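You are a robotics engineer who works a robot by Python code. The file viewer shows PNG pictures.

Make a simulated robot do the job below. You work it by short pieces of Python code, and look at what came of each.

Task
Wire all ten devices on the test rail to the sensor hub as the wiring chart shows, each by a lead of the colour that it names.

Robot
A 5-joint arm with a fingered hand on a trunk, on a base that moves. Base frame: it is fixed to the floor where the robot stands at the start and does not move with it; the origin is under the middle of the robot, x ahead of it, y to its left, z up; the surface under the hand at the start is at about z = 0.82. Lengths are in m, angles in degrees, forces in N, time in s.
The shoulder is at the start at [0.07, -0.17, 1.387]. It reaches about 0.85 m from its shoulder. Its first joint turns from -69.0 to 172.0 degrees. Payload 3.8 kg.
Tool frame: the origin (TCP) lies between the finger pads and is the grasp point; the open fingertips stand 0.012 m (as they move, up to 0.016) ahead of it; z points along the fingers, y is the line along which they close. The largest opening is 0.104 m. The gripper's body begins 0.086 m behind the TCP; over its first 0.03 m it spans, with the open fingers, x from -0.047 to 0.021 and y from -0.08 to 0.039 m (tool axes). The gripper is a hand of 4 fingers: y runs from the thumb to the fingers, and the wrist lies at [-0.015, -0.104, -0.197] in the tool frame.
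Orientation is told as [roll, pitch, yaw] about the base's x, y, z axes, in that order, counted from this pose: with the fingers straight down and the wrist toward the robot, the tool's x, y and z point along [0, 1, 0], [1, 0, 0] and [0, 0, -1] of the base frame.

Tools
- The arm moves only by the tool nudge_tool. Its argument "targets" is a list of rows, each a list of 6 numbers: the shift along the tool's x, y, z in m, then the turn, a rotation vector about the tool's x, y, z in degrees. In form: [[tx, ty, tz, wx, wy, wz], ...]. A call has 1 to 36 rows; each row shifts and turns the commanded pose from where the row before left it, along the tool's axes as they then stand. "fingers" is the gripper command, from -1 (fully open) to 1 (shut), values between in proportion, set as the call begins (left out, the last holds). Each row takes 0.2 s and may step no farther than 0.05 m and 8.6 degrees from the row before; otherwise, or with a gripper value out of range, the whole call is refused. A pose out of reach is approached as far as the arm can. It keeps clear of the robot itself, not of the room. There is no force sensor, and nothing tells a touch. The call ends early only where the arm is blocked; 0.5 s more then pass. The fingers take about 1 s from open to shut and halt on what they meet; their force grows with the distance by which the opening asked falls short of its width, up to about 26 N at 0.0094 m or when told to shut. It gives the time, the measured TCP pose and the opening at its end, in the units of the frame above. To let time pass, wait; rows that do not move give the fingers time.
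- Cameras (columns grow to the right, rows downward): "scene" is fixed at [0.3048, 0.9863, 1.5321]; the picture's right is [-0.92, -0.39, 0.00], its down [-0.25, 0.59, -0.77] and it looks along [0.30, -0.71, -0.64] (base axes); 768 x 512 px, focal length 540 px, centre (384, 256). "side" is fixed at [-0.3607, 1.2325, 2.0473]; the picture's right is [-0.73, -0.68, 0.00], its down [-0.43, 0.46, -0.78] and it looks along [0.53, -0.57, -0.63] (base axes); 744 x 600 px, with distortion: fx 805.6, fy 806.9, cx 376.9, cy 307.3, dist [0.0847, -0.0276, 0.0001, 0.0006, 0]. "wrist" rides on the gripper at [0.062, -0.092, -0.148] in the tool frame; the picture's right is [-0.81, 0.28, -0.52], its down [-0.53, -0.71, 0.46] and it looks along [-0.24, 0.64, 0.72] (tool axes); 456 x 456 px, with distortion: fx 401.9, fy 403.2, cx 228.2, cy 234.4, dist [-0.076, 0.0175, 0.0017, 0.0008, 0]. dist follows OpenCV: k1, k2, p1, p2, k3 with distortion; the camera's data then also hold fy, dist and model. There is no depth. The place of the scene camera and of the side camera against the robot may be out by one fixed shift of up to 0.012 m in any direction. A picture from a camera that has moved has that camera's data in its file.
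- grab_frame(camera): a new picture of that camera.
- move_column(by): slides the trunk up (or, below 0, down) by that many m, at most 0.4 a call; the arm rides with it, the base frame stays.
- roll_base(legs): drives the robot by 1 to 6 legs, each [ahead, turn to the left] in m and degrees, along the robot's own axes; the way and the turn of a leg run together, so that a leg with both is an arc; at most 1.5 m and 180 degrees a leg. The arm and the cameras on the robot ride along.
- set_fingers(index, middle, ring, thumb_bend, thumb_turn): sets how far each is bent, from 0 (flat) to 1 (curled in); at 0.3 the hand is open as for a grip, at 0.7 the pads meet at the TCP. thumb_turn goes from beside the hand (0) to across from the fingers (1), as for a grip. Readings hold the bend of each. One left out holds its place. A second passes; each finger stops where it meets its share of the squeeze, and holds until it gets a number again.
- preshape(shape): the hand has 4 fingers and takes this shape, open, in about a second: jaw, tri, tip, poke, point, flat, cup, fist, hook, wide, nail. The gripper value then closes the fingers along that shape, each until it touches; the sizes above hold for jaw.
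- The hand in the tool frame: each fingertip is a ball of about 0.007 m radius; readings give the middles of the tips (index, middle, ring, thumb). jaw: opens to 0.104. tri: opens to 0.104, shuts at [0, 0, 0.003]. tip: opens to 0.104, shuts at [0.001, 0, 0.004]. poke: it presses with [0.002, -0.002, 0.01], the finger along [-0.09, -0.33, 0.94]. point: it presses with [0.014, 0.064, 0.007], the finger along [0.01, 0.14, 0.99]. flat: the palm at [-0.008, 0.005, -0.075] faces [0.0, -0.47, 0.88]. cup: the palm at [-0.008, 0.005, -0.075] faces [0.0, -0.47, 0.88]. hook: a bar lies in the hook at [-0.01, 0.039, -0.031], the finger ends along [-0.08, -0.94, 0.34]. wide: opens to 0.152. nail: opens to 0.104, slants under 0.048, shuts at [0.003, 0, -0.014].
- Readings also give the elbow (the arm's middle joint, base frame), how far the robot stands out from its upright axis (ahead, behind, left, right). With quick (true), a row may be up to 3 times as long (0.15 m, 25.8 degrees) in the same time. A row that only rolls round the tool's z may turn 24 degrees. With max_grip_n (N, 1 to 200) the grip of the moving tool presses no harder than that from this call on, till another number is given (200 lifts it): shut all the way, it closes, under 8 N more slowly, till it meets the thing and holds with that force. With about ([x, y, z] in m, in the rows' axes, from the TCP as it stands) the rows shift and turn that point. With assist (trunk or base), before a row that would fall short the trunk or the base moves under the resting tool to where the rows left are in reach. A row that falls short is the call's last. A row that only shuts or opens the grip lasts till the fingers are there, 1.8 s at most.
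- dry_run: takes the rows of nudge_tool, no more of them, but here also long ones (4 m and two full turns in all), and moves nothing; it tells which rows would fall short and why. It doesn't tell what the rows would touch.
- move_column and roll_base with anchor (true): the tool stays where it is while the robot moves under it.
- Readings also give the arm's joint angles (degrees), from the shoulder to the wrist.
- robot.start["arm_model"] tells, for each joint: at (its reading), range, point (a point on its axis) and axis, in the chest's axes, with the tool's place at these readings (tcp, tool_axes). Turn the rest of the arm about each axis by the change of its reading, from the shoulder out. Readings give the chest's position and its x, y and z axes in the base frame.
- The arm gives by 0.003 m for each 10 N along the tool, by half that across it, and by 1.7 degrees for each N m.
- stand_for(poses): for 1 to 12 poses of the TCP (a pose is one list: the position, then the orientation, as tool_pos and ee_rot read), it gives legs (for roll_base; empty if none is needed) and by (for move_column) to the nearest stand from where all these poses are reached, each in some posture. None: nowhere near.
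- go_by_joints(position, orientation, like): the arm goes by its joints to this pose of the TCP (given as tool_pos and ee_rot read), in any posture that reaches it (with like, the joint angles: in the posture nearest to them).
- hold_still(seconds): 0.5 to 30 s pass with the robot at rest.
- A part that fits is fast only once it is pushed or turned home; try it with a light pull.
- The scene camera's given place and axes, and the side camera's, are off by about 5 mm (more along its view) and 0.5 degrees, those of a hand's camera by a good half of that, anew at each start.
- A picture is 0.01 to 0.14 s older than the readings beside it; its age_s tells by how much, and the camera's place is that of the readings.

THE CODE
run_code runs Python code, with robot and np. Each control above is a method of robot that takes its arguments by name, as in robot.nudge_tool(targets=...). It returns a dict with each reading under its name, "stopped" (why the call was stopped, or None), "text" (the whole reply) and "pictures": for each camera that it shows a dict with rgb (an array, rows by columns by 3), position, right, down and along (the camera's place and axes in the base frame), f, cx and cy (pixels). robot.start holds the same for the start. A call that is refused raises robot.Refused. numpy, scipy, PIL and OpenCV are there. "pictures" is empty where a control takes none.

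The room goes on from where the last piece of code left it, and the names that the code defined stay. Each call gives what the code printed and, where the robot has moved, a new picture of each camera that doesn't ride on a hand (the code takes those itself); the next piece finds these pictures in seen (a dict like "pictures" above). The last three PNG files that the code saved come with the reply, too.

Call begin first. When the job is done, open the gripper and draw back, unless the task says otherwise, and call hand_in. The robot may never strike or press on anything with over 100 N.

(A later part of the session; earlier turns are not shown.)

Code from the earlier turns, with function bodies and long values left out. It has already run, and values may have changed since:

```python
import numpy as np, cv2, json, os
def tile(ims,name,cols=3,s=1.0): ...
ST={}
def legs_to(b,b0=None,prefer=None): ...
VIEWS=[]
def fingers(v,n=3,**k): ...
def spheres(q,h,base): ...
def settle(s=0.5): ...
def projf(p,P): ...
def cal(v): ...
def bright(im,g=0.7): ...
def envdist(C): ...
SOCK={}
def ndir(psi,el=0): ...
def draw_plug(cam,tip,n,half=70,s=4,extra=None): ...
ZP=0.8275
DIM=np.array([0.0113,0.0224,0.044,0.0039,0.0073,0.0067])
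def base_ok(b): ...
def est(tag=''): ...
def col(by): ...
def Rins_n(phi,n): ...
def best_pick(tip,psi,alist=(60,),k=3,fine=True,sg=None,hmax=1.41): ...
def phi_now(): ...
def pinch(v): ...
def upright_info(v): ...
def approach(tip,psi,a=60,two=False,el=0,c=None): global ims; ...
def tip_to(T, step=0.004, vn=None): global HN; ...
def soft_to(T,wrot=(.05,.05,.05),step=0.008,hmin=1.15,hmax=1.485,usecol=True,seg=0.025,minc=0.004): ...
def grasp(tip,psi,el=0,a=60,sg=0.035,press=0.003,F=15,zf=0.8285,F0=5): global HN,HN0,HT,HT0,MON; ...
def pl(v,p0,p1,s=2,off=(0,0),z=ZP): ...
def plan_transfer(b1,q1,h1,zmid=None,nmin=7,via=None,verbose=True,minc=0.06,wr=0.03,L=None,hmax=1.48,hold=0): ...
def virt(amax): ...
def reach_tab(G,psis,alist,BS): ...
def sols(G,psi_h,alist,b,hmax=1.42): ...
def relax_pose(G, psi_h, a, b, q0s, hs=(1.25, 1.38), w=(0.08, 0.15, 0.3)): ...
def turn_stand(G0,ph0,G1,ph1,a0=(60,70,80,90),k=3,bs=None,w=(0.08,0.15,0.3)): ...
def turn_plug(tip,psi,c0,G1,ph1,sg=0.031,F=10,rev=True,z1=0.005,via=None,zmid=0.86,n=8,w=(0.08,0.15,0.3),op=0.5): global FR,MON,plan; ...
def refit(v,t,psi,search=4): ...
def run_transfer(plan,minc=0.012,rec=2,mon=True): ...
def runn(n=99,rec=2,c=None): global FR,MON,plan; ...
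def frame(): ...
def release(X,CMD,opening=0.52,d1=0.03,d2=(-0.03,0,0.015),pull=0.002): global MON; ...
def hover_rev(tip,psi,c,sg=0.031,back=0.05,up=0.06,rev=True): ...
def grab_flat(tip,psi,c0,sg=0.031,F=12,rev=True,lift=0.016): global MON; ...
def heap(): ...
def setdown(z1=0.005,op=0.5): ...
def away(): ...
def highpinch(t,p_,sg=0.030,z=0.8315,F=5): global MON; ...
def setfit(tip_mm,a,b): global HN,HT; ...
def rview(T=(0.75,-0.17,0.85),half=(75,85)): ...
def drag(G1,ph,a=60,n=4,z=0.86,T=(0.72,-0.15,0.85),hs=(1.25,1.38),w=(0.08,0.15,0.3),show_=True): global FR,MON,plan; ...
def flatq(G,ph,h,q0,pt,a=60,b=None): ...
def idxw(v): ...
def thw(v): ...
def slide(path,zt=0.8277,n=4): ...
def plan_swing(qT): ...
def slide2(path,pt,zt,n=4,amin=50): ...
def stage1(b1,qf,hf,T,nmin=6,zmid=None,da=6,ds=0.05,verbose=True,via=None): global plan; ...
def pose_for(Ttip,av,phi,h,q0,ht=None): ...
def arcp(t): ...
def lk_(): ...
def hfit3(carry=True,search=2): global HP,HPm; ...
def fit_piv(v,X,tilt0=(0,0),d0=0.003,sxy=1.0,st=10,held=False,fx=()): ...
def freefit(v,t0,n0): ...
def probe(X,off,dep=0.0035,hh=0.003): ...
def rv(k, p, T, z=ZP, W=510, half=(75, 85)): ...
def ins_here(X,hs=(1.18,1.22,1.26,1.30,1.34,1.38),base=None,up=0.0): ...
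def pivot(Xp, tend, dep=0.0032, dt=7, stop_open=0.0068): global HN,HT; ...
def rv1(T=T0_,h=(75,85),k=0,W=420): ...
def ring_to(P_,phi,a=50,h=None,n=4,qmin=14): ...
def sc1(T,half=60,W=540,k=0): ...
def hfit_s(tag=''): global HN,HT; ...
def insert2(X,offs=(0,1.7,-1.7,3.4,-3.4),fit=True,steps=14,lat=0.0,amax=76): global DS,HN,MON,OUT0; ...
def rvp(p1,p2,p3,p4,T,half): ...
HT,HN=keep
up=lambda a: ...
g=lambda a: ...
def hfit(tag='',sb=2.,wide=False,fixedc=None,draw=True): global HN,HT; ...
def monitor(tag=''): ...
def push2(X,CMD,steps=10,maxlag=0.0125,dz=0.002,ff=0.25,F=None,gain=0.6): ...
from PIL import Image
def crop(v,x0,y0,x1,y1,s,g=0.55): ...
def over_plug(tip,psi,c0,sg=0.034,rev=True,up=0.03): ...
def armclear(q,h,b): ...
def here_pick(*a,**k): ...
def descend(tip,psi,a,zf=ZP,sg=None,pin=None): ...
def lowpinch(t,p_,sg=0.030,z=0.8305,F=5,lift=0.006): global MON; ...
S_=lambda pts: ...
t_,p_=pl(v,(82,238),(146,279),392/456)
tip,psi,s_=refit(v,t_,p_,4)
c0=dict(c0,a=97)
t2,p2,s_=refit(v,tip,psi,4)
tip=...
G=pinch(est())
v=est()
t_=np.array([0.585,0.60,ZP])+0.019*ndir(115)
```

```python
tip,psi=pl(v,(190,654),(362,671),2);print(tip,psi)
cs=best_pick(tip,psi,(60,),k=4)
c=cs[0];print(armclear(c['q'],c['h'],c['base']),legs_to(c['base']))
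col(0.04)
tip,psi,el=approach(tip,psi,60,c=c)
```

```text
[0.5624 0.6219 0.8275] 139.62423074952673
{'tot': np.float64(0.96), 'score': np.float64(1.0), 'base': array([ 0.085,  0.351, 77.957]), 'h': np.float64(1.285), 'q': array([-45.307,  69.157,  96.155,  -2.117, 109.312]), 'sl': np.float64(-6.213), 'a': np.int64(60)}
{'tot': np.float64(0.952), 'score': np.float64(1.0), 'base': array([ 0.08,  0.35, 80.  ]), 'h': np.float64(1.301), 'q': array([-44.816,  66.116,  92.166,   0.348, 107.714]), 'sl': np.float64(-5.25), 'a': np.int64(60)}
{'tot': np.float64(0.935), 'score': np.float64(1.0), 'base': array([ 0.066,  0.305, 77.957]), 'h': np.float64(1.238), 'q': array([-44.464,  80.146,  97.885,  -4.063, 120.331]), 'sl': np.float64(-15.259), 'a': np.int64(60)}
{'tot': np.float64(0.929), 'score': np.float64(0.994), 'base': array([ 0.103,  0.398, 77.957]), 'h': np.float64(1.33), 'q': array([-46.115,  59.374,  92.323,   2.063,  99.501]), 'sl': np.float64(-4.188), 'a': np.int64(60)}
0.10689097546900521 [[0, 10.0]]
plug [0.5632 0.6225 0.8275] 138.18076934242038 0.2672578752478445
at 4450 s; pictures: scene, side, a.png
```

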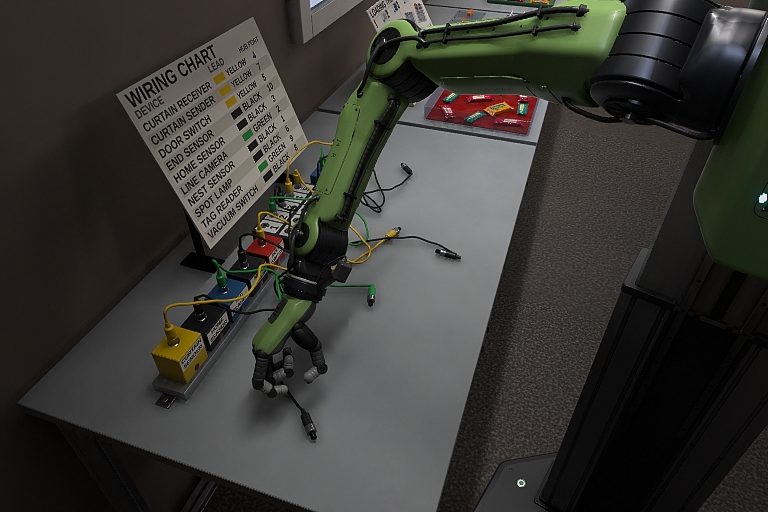

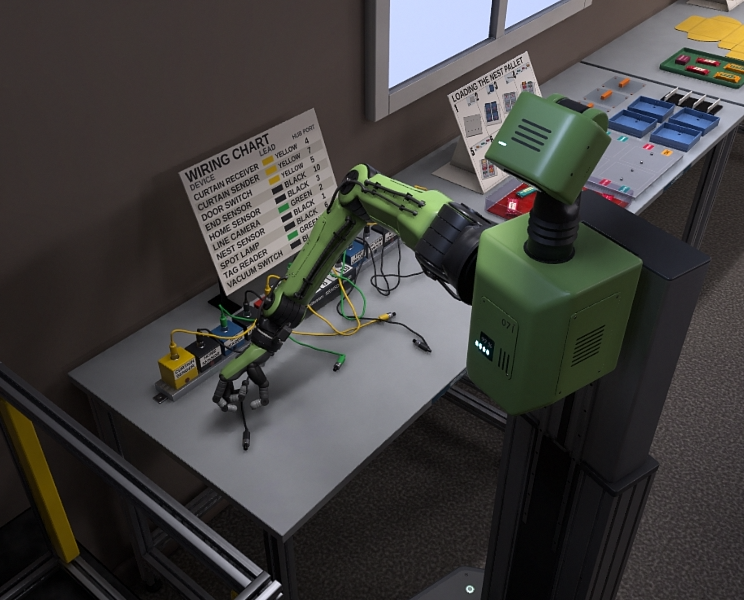

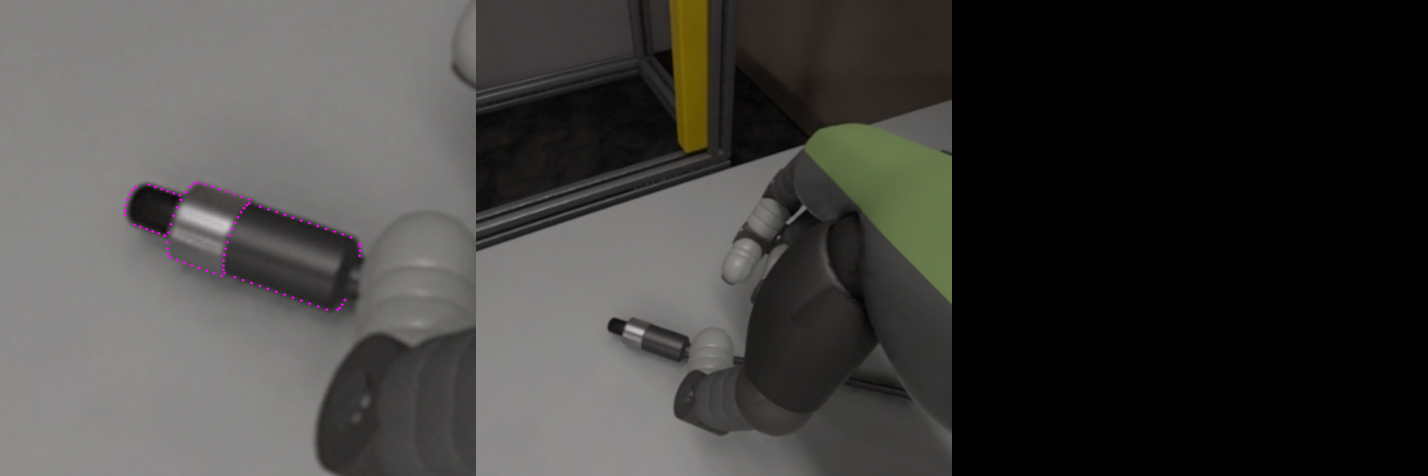

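```python
print(SOCK['door'],SOCK[1],SOCK[2],DIM if 'DIM' in globals() else None)
v=grasp(tip,psi,0,a=58,sg=0.0375,F=20)
X=SOCK[1];col(0.04)
for b in ((0.085,0.35,35),(0.085,0.28,35),(0.085,0.22,35),(0.085,0.22,40)):
    print(b,base_ok(b),end=' ');CI=ins_here(X,(1.245,),b)[0]
```

```text
[0.8333 0.3248 0.885 ] [0.8701 0.2604 0.8738] [0.8726 0.2226 0.8738] [0.0113 0.0224 0.044  0.0039 0.0073 0.0067]
pre err [ 1.692  -1.1571 -1.0658] [ 0.0956 -0.0895 -0.1815]
down [-0.8691  1.0144  0.7263] [[0.0024, 0.0198, -0.0128], [-0.0077, -0.0041, -0.0488], [-0.0255, -0.007, -0.0556], [0.0022, -0.0212, -0.0152]]
pressed z [np.float64(0.8262), np.float64(0.8275)]
shut open 0.0143 tip [35.2  0.7  5. ] ab [57.5  0.5] grip s 38.2 out 0.0 side 0.2 s 0.268
lift open 0.0125 tip [34.7 -2.5  5.4] ab [58.5 -4.5] grip s 38.6 out 0.2 side -0.0 s 0.271
firm open 0.0115 tip [35.3 -0.6  5. ] ab [58.3 -2. ] grip s 38.2 out 0.2 side 0.2 s 0.274
(0.085, 0.35, 35) True h 1.25 [ 14.  39.  84. -42. -27.] phi -36 res 0.0 cond [0.44 0.12] arm clear 0.105
(0.085, 0.28, 35) True h 1.25 [ 19.  31.  83. -42. -36.] phi -31 res 0.0 cond [0.42 0.1 ] arm clear 0.089
(0.085, 0.22, 35) True h 1.25 [ 24.  24.  80. -41. -44.] phi -26 res 0.0 cond [0.42 0.09] arm clear 0.083
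(0.085, 0.22, 40) True h 1.25 [ 19.  32.  83. -42. -35.] phi -26 res 0.0 cond [0.42 0.1 ] arm clear 0.091
at 4463 s; pictures: scene, side, b.png
```

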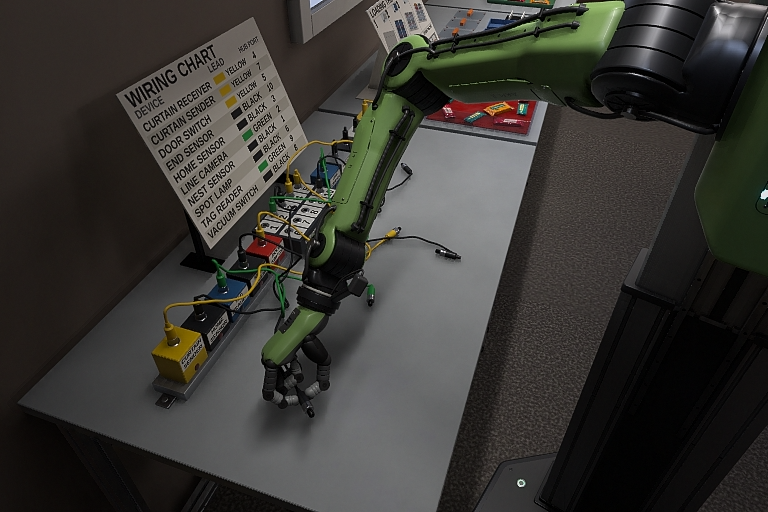

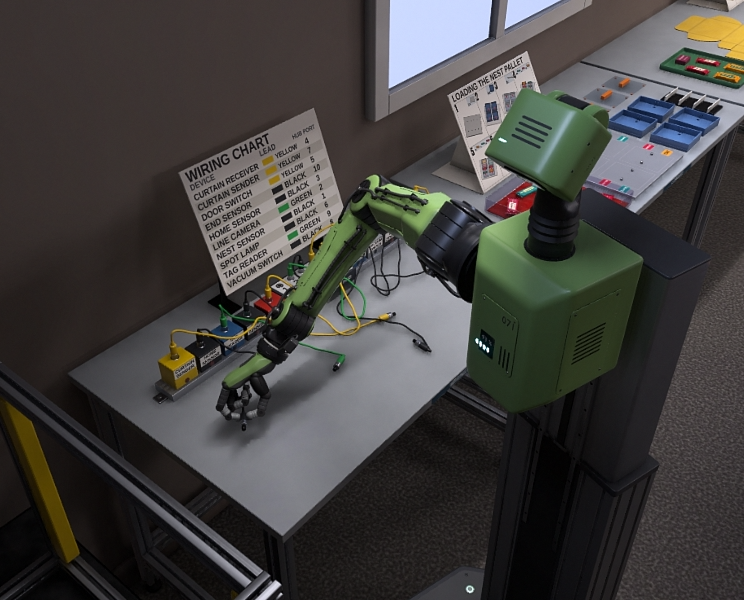

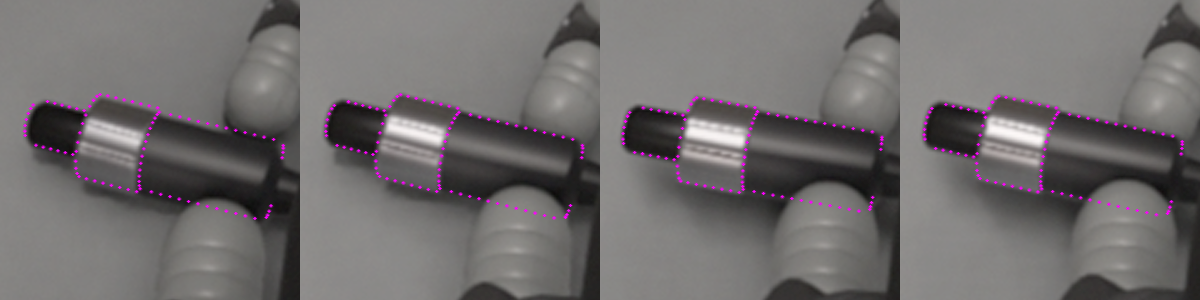

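```python
fingers(1.0,3,max_grip_n=20);settle();MON=[];v=hfit('again');print(ST['r']['fingertips'],ST['r'].get('bend'))
print(ST['r'].keys())
def seatedpose(X,phi,n=None,t=None,depth=0.0113):
    n=HN if n is None else n;t=HT if t is None else t
    R=Rins_n(phi,n);return X-[0,0,depth]-R@t,R
def cyl(S,zs=((0,0.0073),(0.0111,0.0073),(0.0111,0.0067),(0.0327,0.0067),(0.0335,0.004),(0.044,0.0025))):
    th=np.linspace(0,2*np.pi,24);return np.vstack([np.c_[S[0]+r*np.cos(th),S[1]+r*np.sin(th),np.full(24,S[2]+z)] for z,r in zs])
ims=[]
for phi in (-18,-25,-32):
    P_,R_=seatedpose(X,phi);im=cv2.resize(bright(v['rgb'],0.5),None,fx=3,fy=3,interpolation=cv2.INTER_CUBIC).copy()
    for nm_,colr in (('door',(255,255,0)),(2,(0,255,0))):
        pt=(cyl(SOCK[nm_])-P_)@R_;uv=projf(v,v['Pm']+pt@v['Rm'].T)
        for u in uv: cv2.circle(im,(int(u[0]*3),int(u[1]*3)),1,colr,-1)
        print(phi,nm_,'boot top',np.round((SOCK[nm_]+[0,0,0.044]-P_)@R_*1000,1),'body top',np.round((SOCK[nm_]+[0,0,0.0327]-P_)@R_*1000,1))
    ims.append(im[150:1350,450:1150])
Image.fromarray(cv2.resize(np.hstack(ims),None,fx=0.75,fy=0.75,interpolation=cv2.INTER_AREA)).save('a.png')
```

```text
again open 0.0115 tip [35.3 -0.4  4.9] ab [58.6 -1.7] grip s 38.2 out 0.3 side 0.1 s 0.293
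[[0.0029, 0.0131, -0.0139], [-0.0086, -0.0026, -0.058], [-0.0255, -0.0042, -0.0647], [0.0028, -0.012, -0.0165]] [0.74, 1.0, 1.0, 0.5, 1.0]
dict_keys(['stopped', 'text', 'time', 'tool_pos', 'ee_rot', 'opening', 'shape', 'bend', 'fingertips', 'joint angles', 'elbow', 'trunk travel left (down, up)', 'robot x, y, heading', 'stands out', 'chest position', 'chest axes', 'pictures'])
-18 door boot top [  8.4  51.4 -75.8] body top [ 18.   51.1 -69.9]
-18 2 boot top [-20.1 -34.  -12.4] body top [-10.4 -34.3  -6.5]
-25 door boot top [ 11.1  44.3 -80.8] body top [ 20.8  44.  -74.9]
-25 2 boot top [-22.2 -32.   -8.8] body top [-12.6 -32.3  -2.9]
-32 door boot top [ 13.4  36.6 -84.9] body top [ 23.1  36.3 -79.1]
-32 2 boot top [-24.2 -29.6  -5.4] body top [-14.5 -29.9   0.4]
at 4464 s; pictures: scene, side, a.png
```

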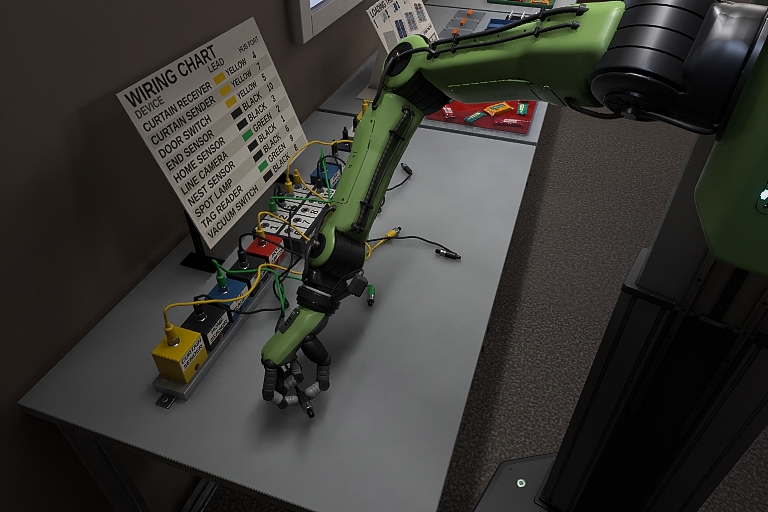

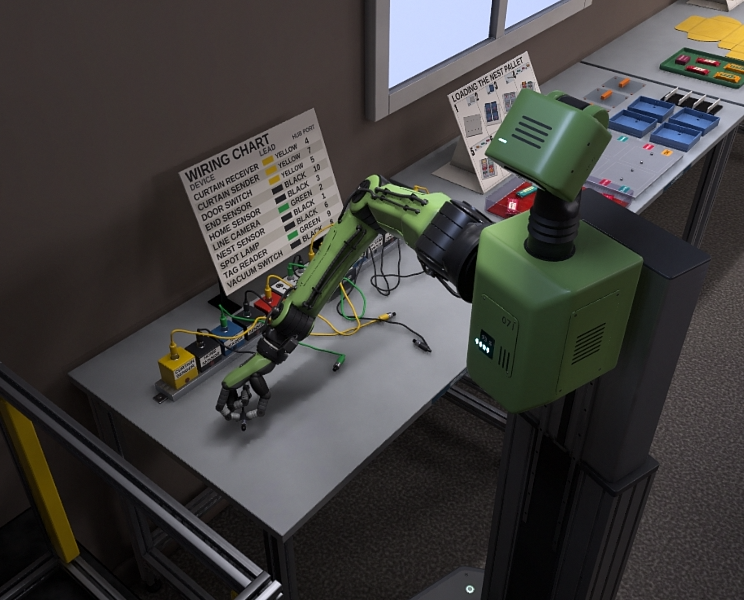

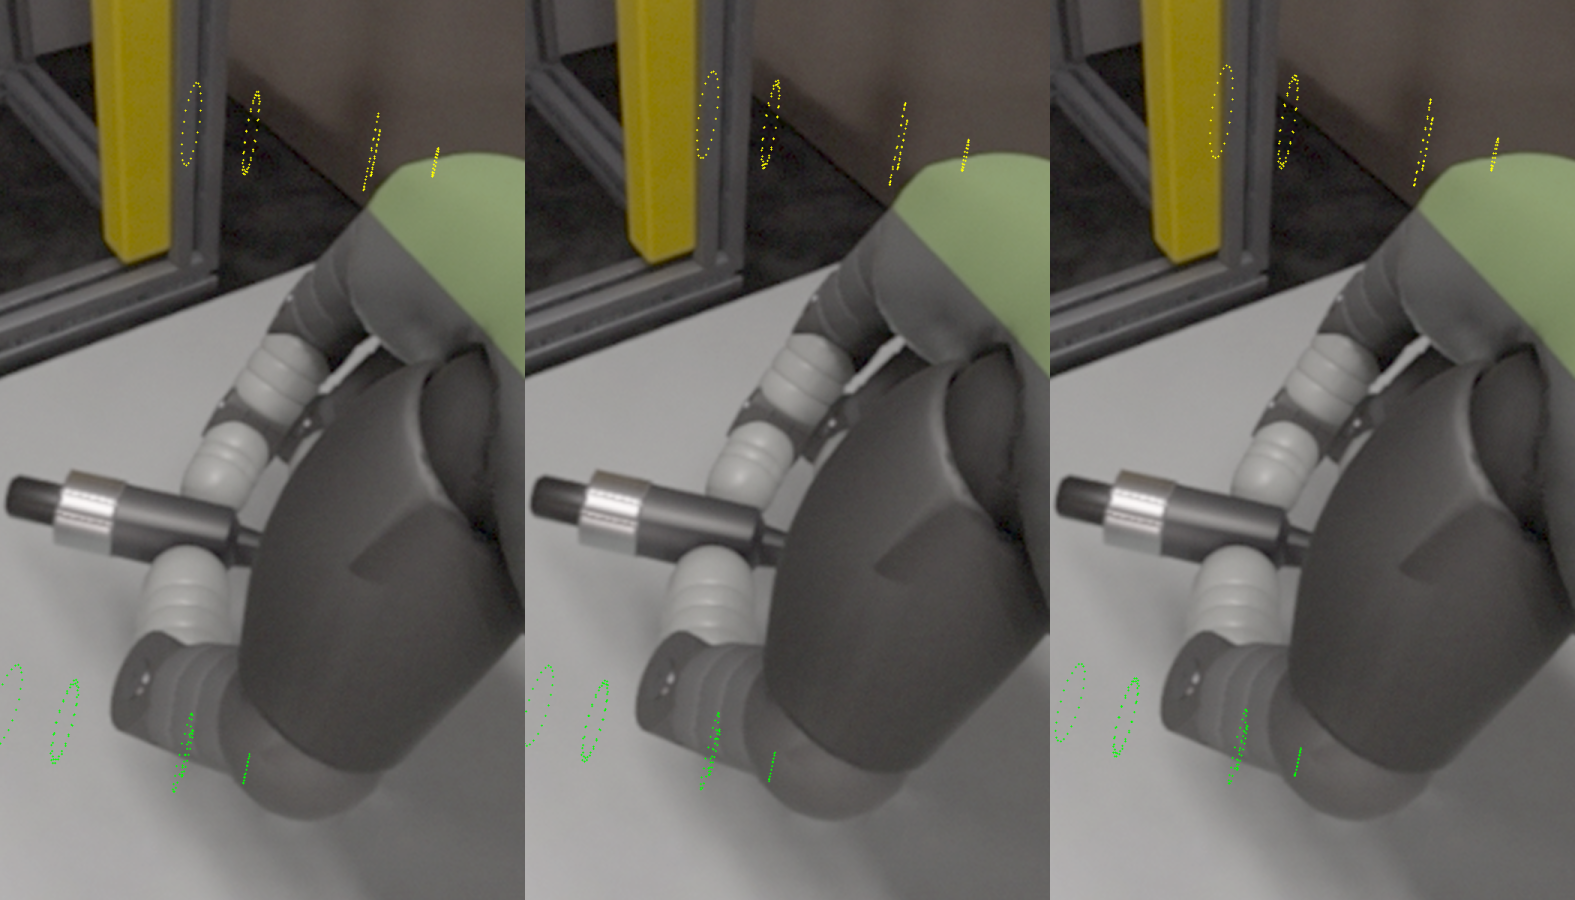

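```python
CI=ins_here(X,(1.245,),(0.07,0.25,37))[0]
stage1(CI['base'],CI['q'],CI['h'],(0.70,0.33,0.98),da=7,ds=0.05,via=(0.62,0.46,0.97),verbose=True,nmin=12)
runn(rec=0)
```

```text
h 1.25 [ 22.  30.  79. -41. -38.] phi -29 res 0.0 cond [0.43 0.1 ] arm clear 0.094
mid [  5.  20. 118. -64. -39.] 1.3 [-8.  7. -5.]
[0.   3.32] [-47.  64.  93.  -6.  98.] h1.42 P [0.59 0.58 0.91] swing [0.57 0.63 0.87] n [-0.8  0.6 -0.2] y [0.6 0.8 0. ] c 0.054 0.092
[-0.03  0.  ] [-44.  63.  94. -11.  87.] h1.45 P [0.6  0.56 0.94] swing [0.59 0.55 0.91] n [-0.8  0.5 -0.3] y [0.5 0.8 0.1] c 0.092 0.121
[-0.03  0.  ] [-41.  61.  95. -17.  75.] h1.47 P [0.61 0.54 0.96] swing [0.59 0.52 0.94] n [-0.8  0.4 -0.5] y [0.4 0.9 0.1] c 0.121 0.142
[-0.03  0.  ] [-37.  60.  96. -22.  64.] h1.48 P [0.61 0.52 0.97] swing [0.6  0.5  0.96] n [-0.7  0.4 -0.6] y [0.4 0.9 0.2] c 0.143 0.153
[ 0.   -6.32] [-31.  54. 100. -27.  53.] h1.48 P [0.62 0.49 0.98] swing [0.64 0.46 0.97] n [-0.7  0.4 -0.6] y [0.4 0.9 0.2] c 0.158 0.158
[ 0.   -6.32] [-26.  48. 103. -31.  41.] h1.46 P [0.63 0.47 0.98] swing [0.64 0.43 0.98] n [-0.6  0.4 -0.7] y [0.4 0.9 0.3] c 0.160 0.160
[ 0.   -6.32] [-20.  42. 106. -36.  30.] h1.44 P [0.64 0.45 0.98] swing [0.65 0.41 0.98] n [-0.5  0.5 -0.7] y [0.4 0.9 0.3] c 0.158 0.158
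[ 0.   -6.32] [-15.  36. 109. -40.  18.] h1.42 P [0.65 0.43 0.98] swing [0.66 0.39 0.98] n [-0.4  0.5 -0.8] y [0.5 0.8 0.3] c 0.156 0.156
[ 0.   -6.32] [ -9.  30. 111. -44.   7.] h1.40 P [0.66 0.41 0.98] swing [0.66 0.37 0.98] n [-0.4  0.5 -0.8] y [0.5 0.8 0.3] c 0.154 0.154
[ 0.   -6.32] [ -4.  23. 114. -48.  -5.] h1.36 P [0.67 0.39 0.98] swing [0.67 0.35 0.98] n [-0.3  0.5 -0.8] y [0.5 0.8 0.3] c 0.151 0.151
[ 0.   -6.32] [  1.  17. 116. -53. -16.] h1.33 P [0.68 0.37 0.98] swing [0.68 0.32 0.98] n [-0.2  0.5 -0.9] y [0.5 0.8 0.4] c 0.148 0.148
[0 0] [  3.  18. 117. -58. -28.] h1.31 P [0.69 0.35 0.98] swing [0.68 0.37 0.98] n [-0.2  0.3 -0.9] y [0.4 0.9 0.2] c 0.127 0.127
[0 0] [  5.  20. 118. -64. -39.] h1.30 P [0.7  0.33 0.98] swing [0.69 0.35 0.98] n [-0.1  0.1 -1. ] y [0.4 0.9 0. ] c 0.113 0.113
min clear 0.054
[12 a59 b-2 o0.3 w11.5] [11 a60 b-2 o0.3 w11.5] [10 a61 b-1 o0.3 w11.5] [9 a63 b-1 o0.3 w11.5] [8 a63 b-1 o0.4 w11.5] [7 a62 b-1 o0.4 w11.5] [6 a62 b-1 o0.4 w11.5] [5 a62 b-1 o0.4 w11.5] [4 a62 b-1 o0.4 w11.4] [3 a62 b-1 o0.2 w11.4] [2 a63 b-4 o0.4 w10.9] [1 a65 b-1 o0.5 w11.0] [0 a65 b-1 o0.5 w11.0] 
there open 0.011 tip [37.3 -0.3  1.6] ab [65.2 -1. ] grip s 38.2 out 0.6 side -0.3 s 0.238
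   tip-X [-191.1   79.1   74.7] n [-0.21  0.1  -0.97] tilt 13.6 phi -19
at 4512 s; pictures: scene, side, b.png
```

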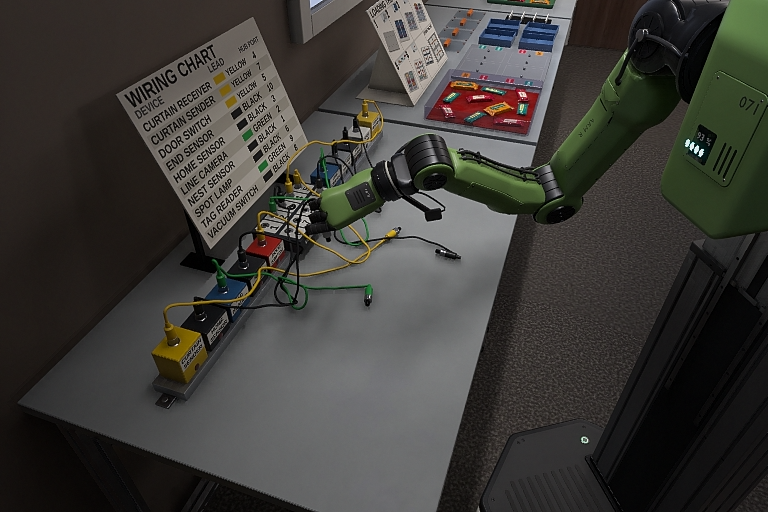

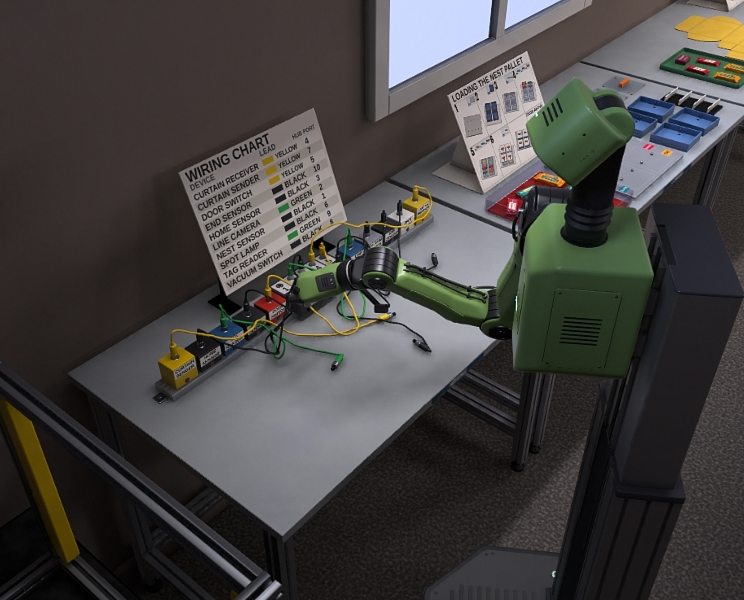

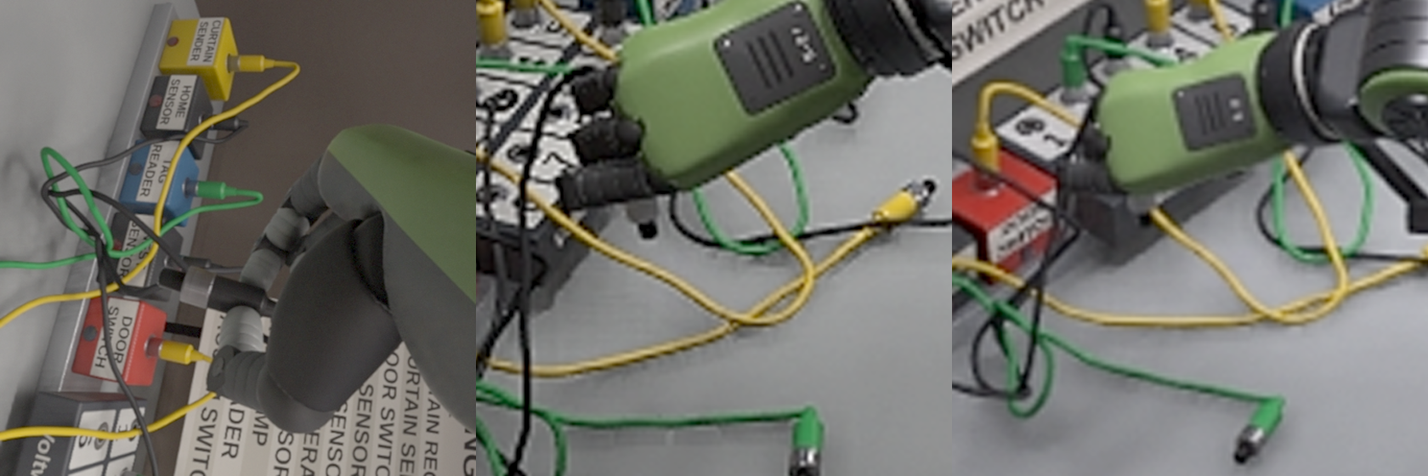

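```python
CI=ins_here(X,(1.245,))[0]
plan=plan_transfer(ST['base'],CI['q'],CI['h']+0.06,zmid=0.975,nmin=9,via=(0.78,0.255,0.975),L=[],verbose=False)
runn(rec=0)
```

```text
h 1.25 [ 20.  31.  79. -33. -43.] phi -24 res 0.0 cond [0.44 0.09] arm clear 0.089
[8 a65 b-1 o-0.0 w11.0] [7 a66 b-1 o0.6 w11.0] [6 a66 b-1 o0.7 w11.0] [5 a66 b-1 o0.5 w11.0] [4 a65 b-1 o0.3 w11.0] [3 a65 b-1 o0.3 w11.0] [2 a66 b-1 o-0.2 w11.0] [1 a67 b-1 o0.3 w11.0] [0 a68 b-1 o0.5 w11.0] 
there open 0.011 tip [38.  -0.1  0. ] ab [67.4 -0.8] grip s 38.1 out 0.3 side -0.2 s 0.304
   tip-X [-1.9  1.7 59.6] n [-0.04  0.02 -1.  ] tilt 2.3 phi -25
at 4525 s; pictures: scene, side, b.png
```

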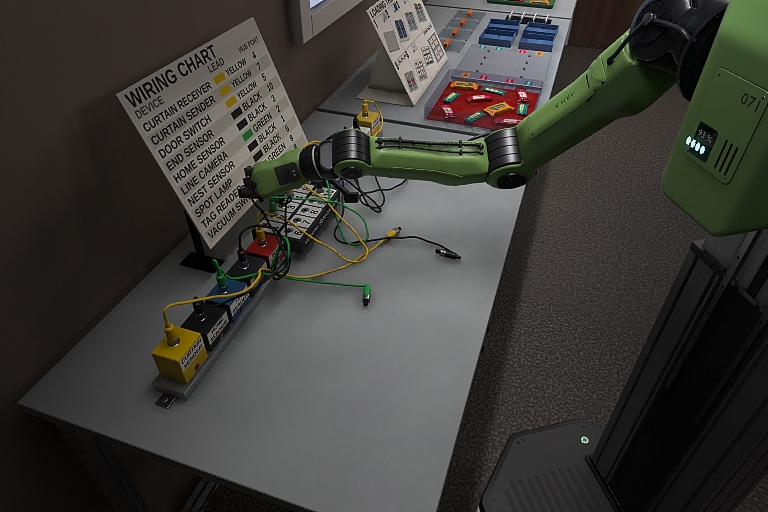

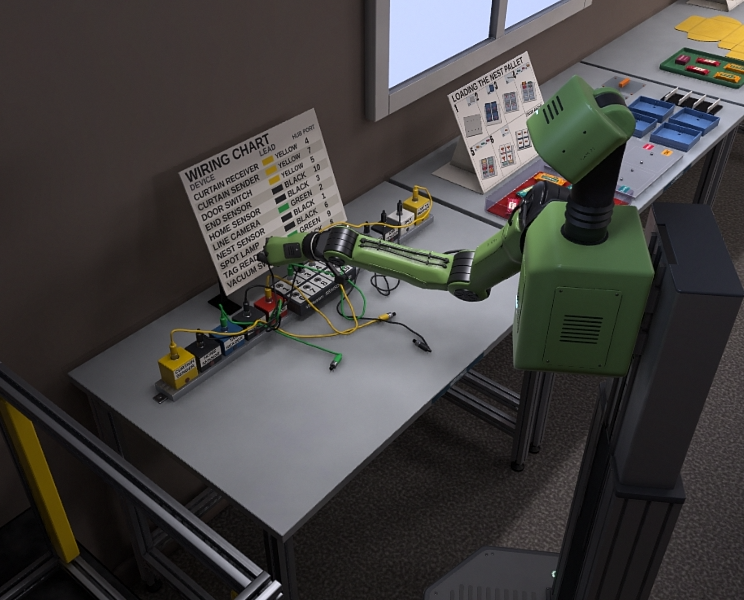

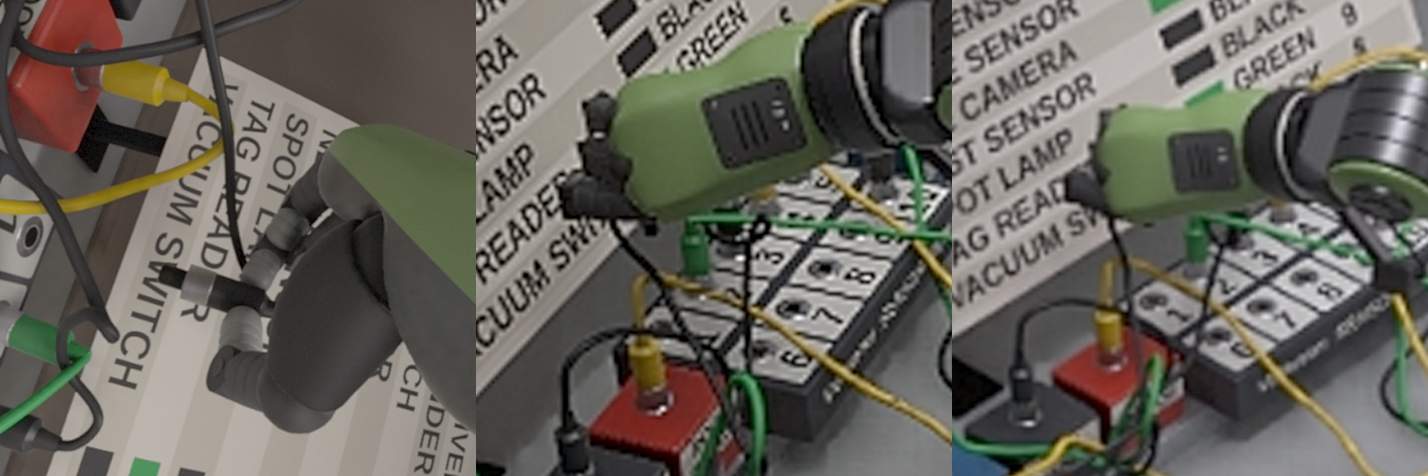

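```python
tip_to(X+[0,0,0.058],0.003,vn=virt(64.5));print(phi_now())
ims=[]
for d in (-0.02,-0.015,-0.012):
    col(d);settle();v=est();ims.append(crop(v,60,20,400,420,1.5,0.5))
MON=[];v=hfit('low');upright_info(v)
Image.fromarray(np.hstack(ims)).save('a.png')
tile(rview(tuple(X+[-0.02,0.03,0.04]),(35,40)),'b.png',2,0.9)
```

```text
-24.877728149572107
low open 0.0106 tip [38.  -0.2 -0.6] ab [67.8 -1. ] grip s 38.0 out 0.0 side 0.0 s 0.194
   tip-X [-0.8  1.6 11.4] n [-0.05  0.03 -1.  ] tilt 3.4 phi -25
at 4530 s; pictures: scene, side, a.png, b.png
```

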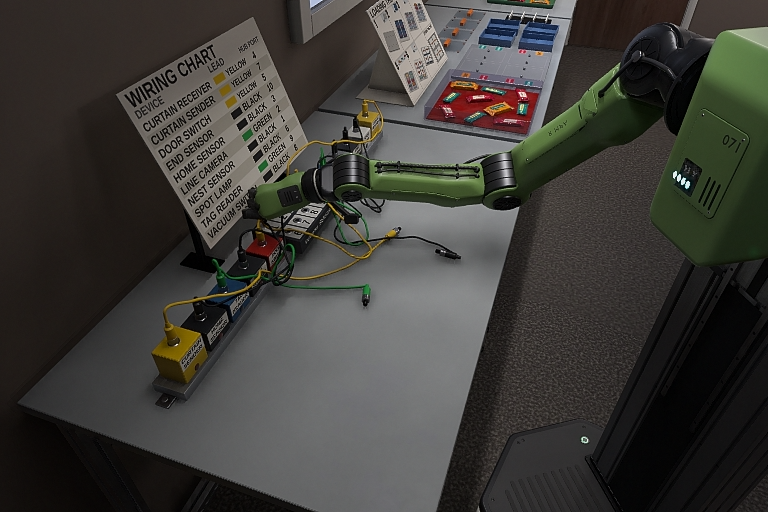

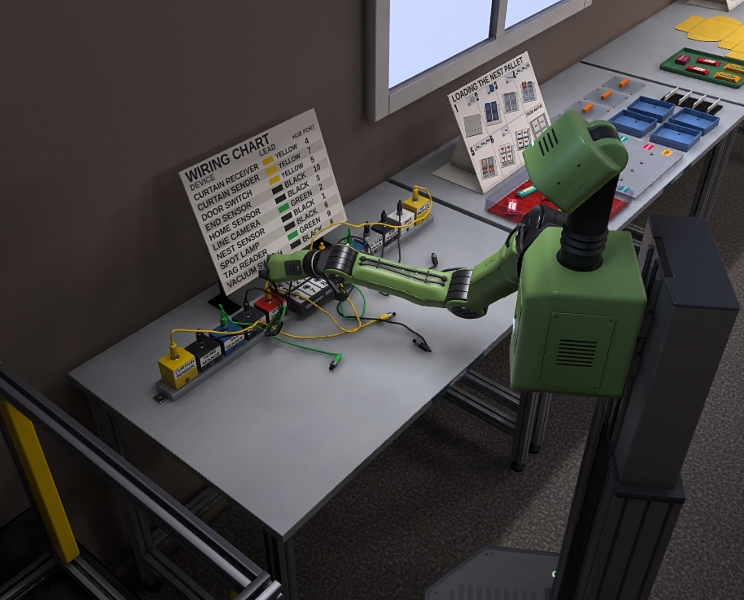

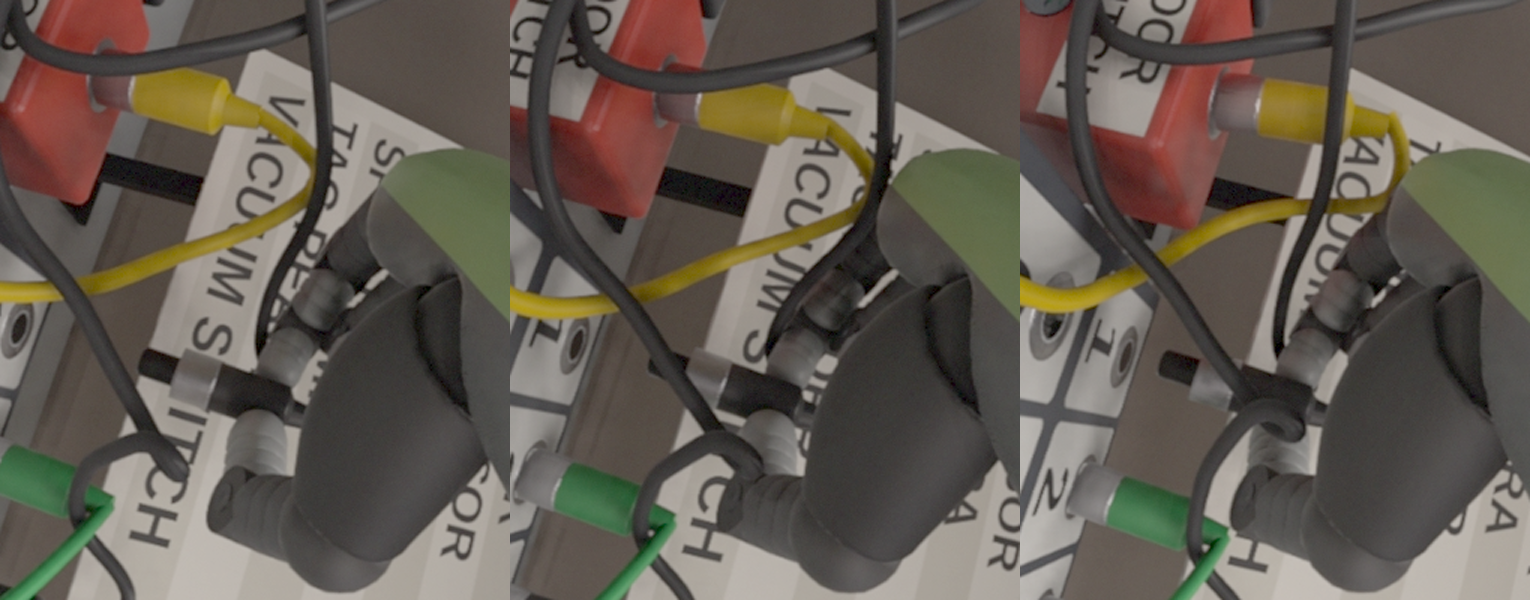

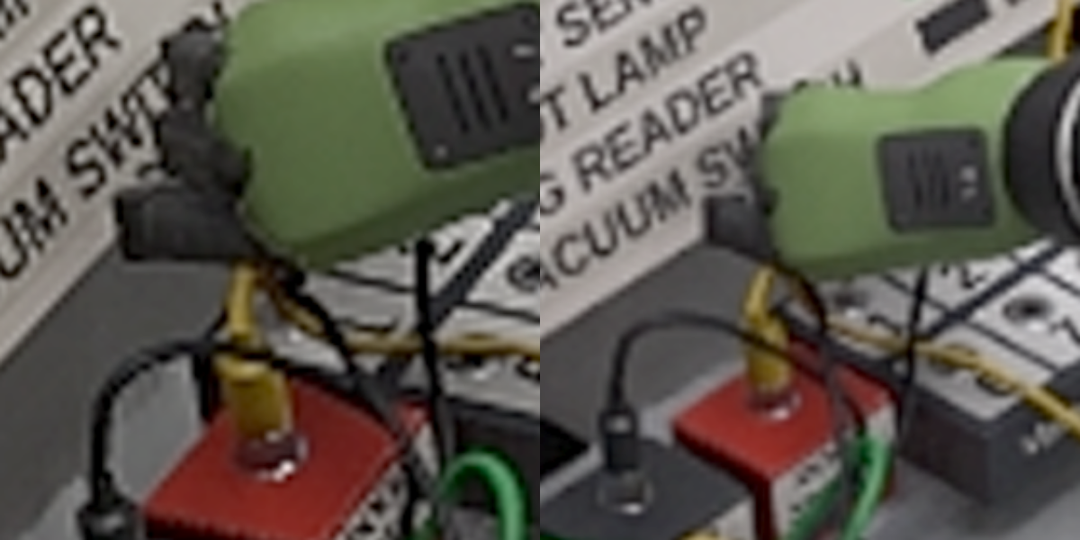

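```python
F,CMD=insert2(X,offs=(1.5,),fit=False,steps=0,amax=65)
v=cal(VIEWS[-1]);Image.fromarray(crop(v,100,40,400,420,2.5,0.5)).save('b.png')
```

```text
elev 15 phi -25
in depth 1.6 [5.2 0.3] s 38.4 sc 0.19 lag 2.2
   off 1.5 tip [ 1.1  1.5 -1.7] 0.0106
at 4538 s; pictures: scene, side, a.png, b.png
```

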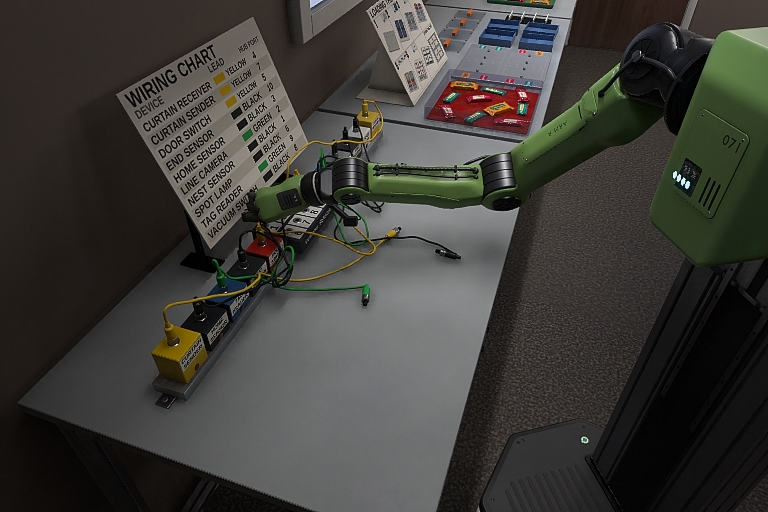

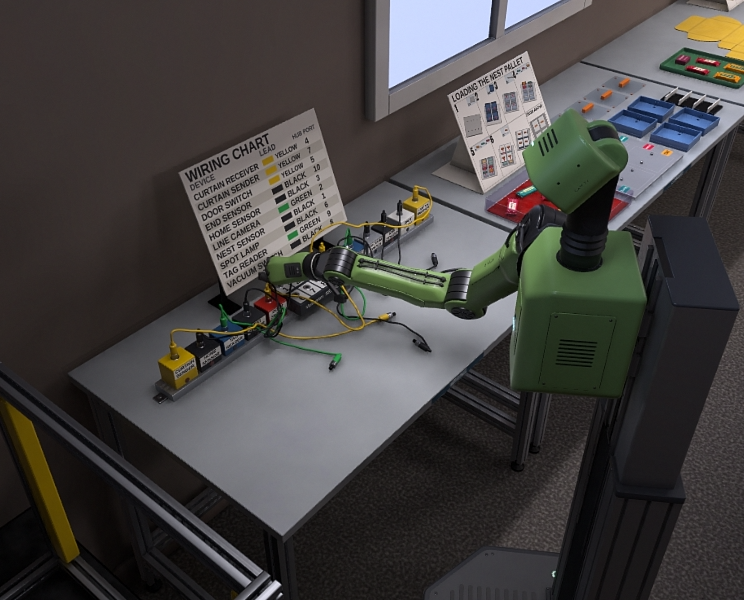

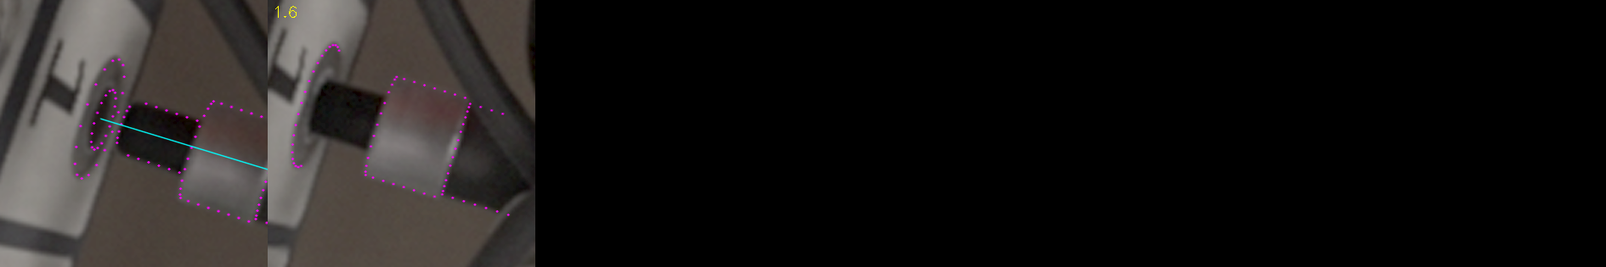

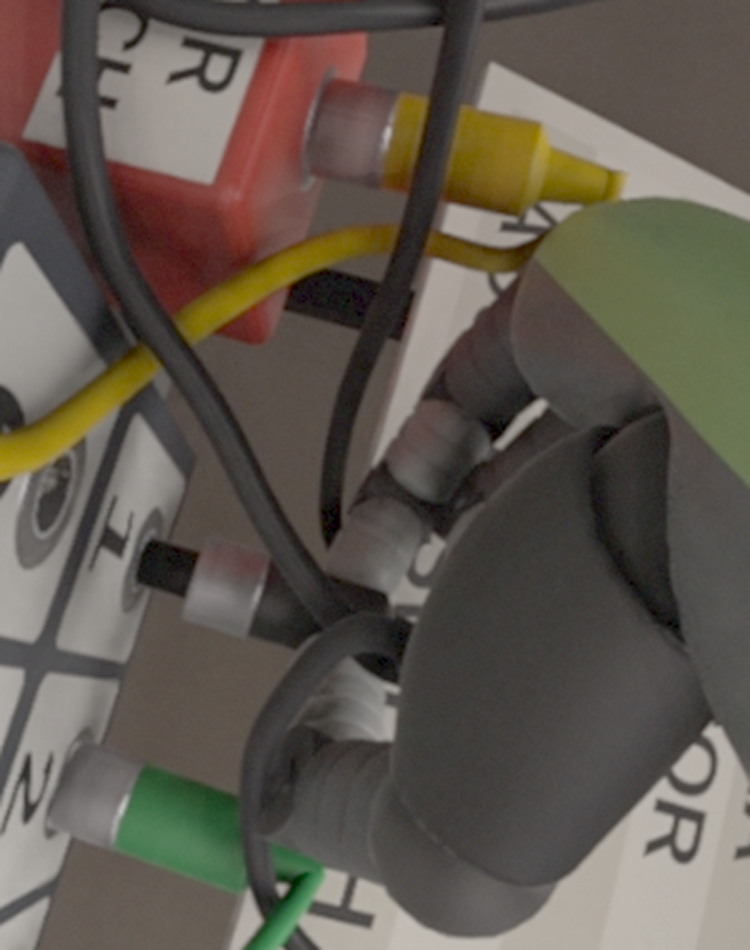

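```python
F,CMD=insert2(X,offs=(2.6,),fit=False,steps=0,amax=65)
v=cal(VIEWS[-1]);Image.fromarray(crop(v,100,40,400,420,2.5,0.5)).save('b.png')
```

```text
elev 15 phi -25
in depth 1.9 [6.1 0.4] s 37.4 sc 0.20 lag 1.4
   off 2.6 tip [ 1.2  1.8 -2.6] 0.0105
at 4541 s; pictures: scene, side, a.png, b.png
```

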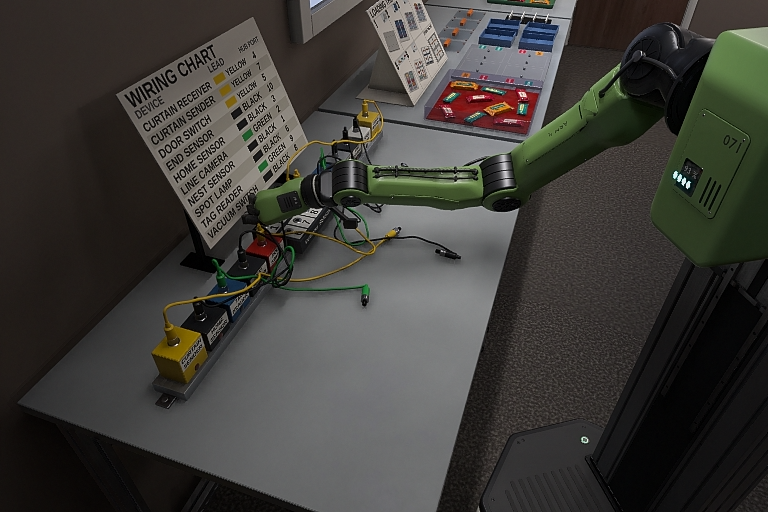

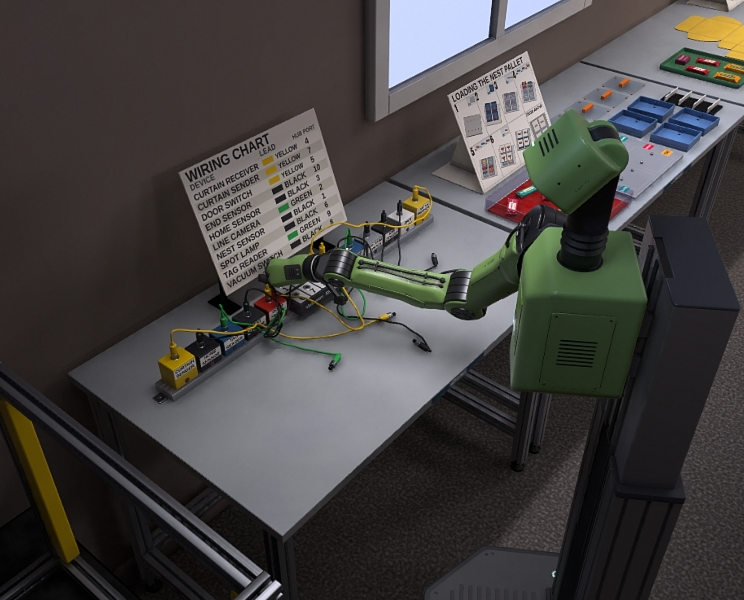

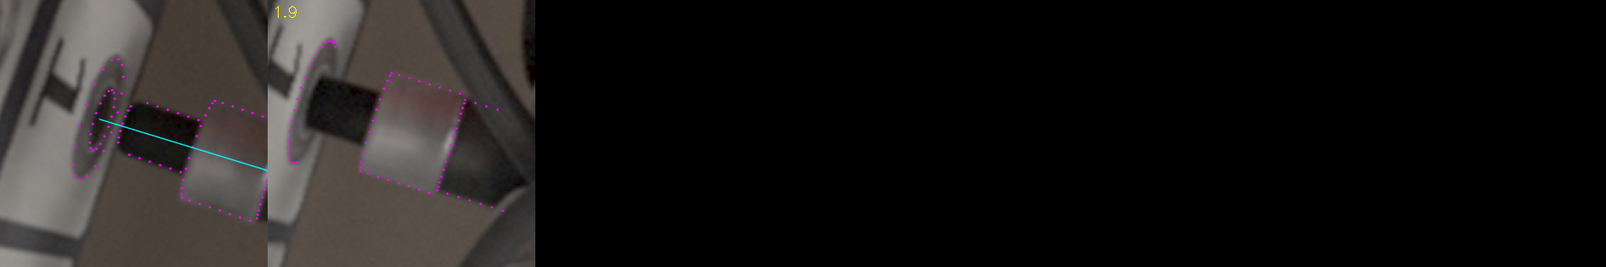

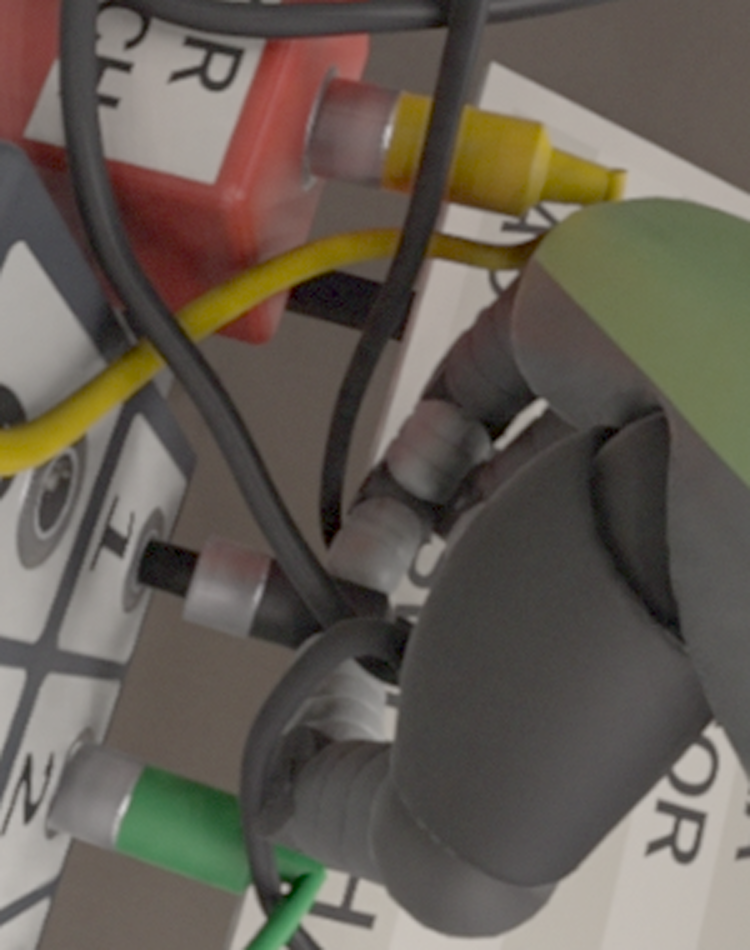

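```python
F,CMD=push2(X,CMD,2,F=F,gain=0.4)
v=cal(VIEWS[-1]);Image.fromarray(crop(v,100,40,400,420,2.5,0.5)).save('b.png')
```

```text
push 0 model tip [ 0.6  2.  -3.2] | depth 2.9 tilt [4.7 0.3] s 37.8 lag [0.7 0.7 2.8] open 0.0105 sc 0.20 
push 1 model tip [-0.2  1.5 -4.2] | depth 3.8 tilt [ 4.  -0.2] s 37.6 lag [1.2 0.7 3.8] open 0.0106 sc 0.20
at 4545 s; pictures: scene, side, a.png, b.png
```

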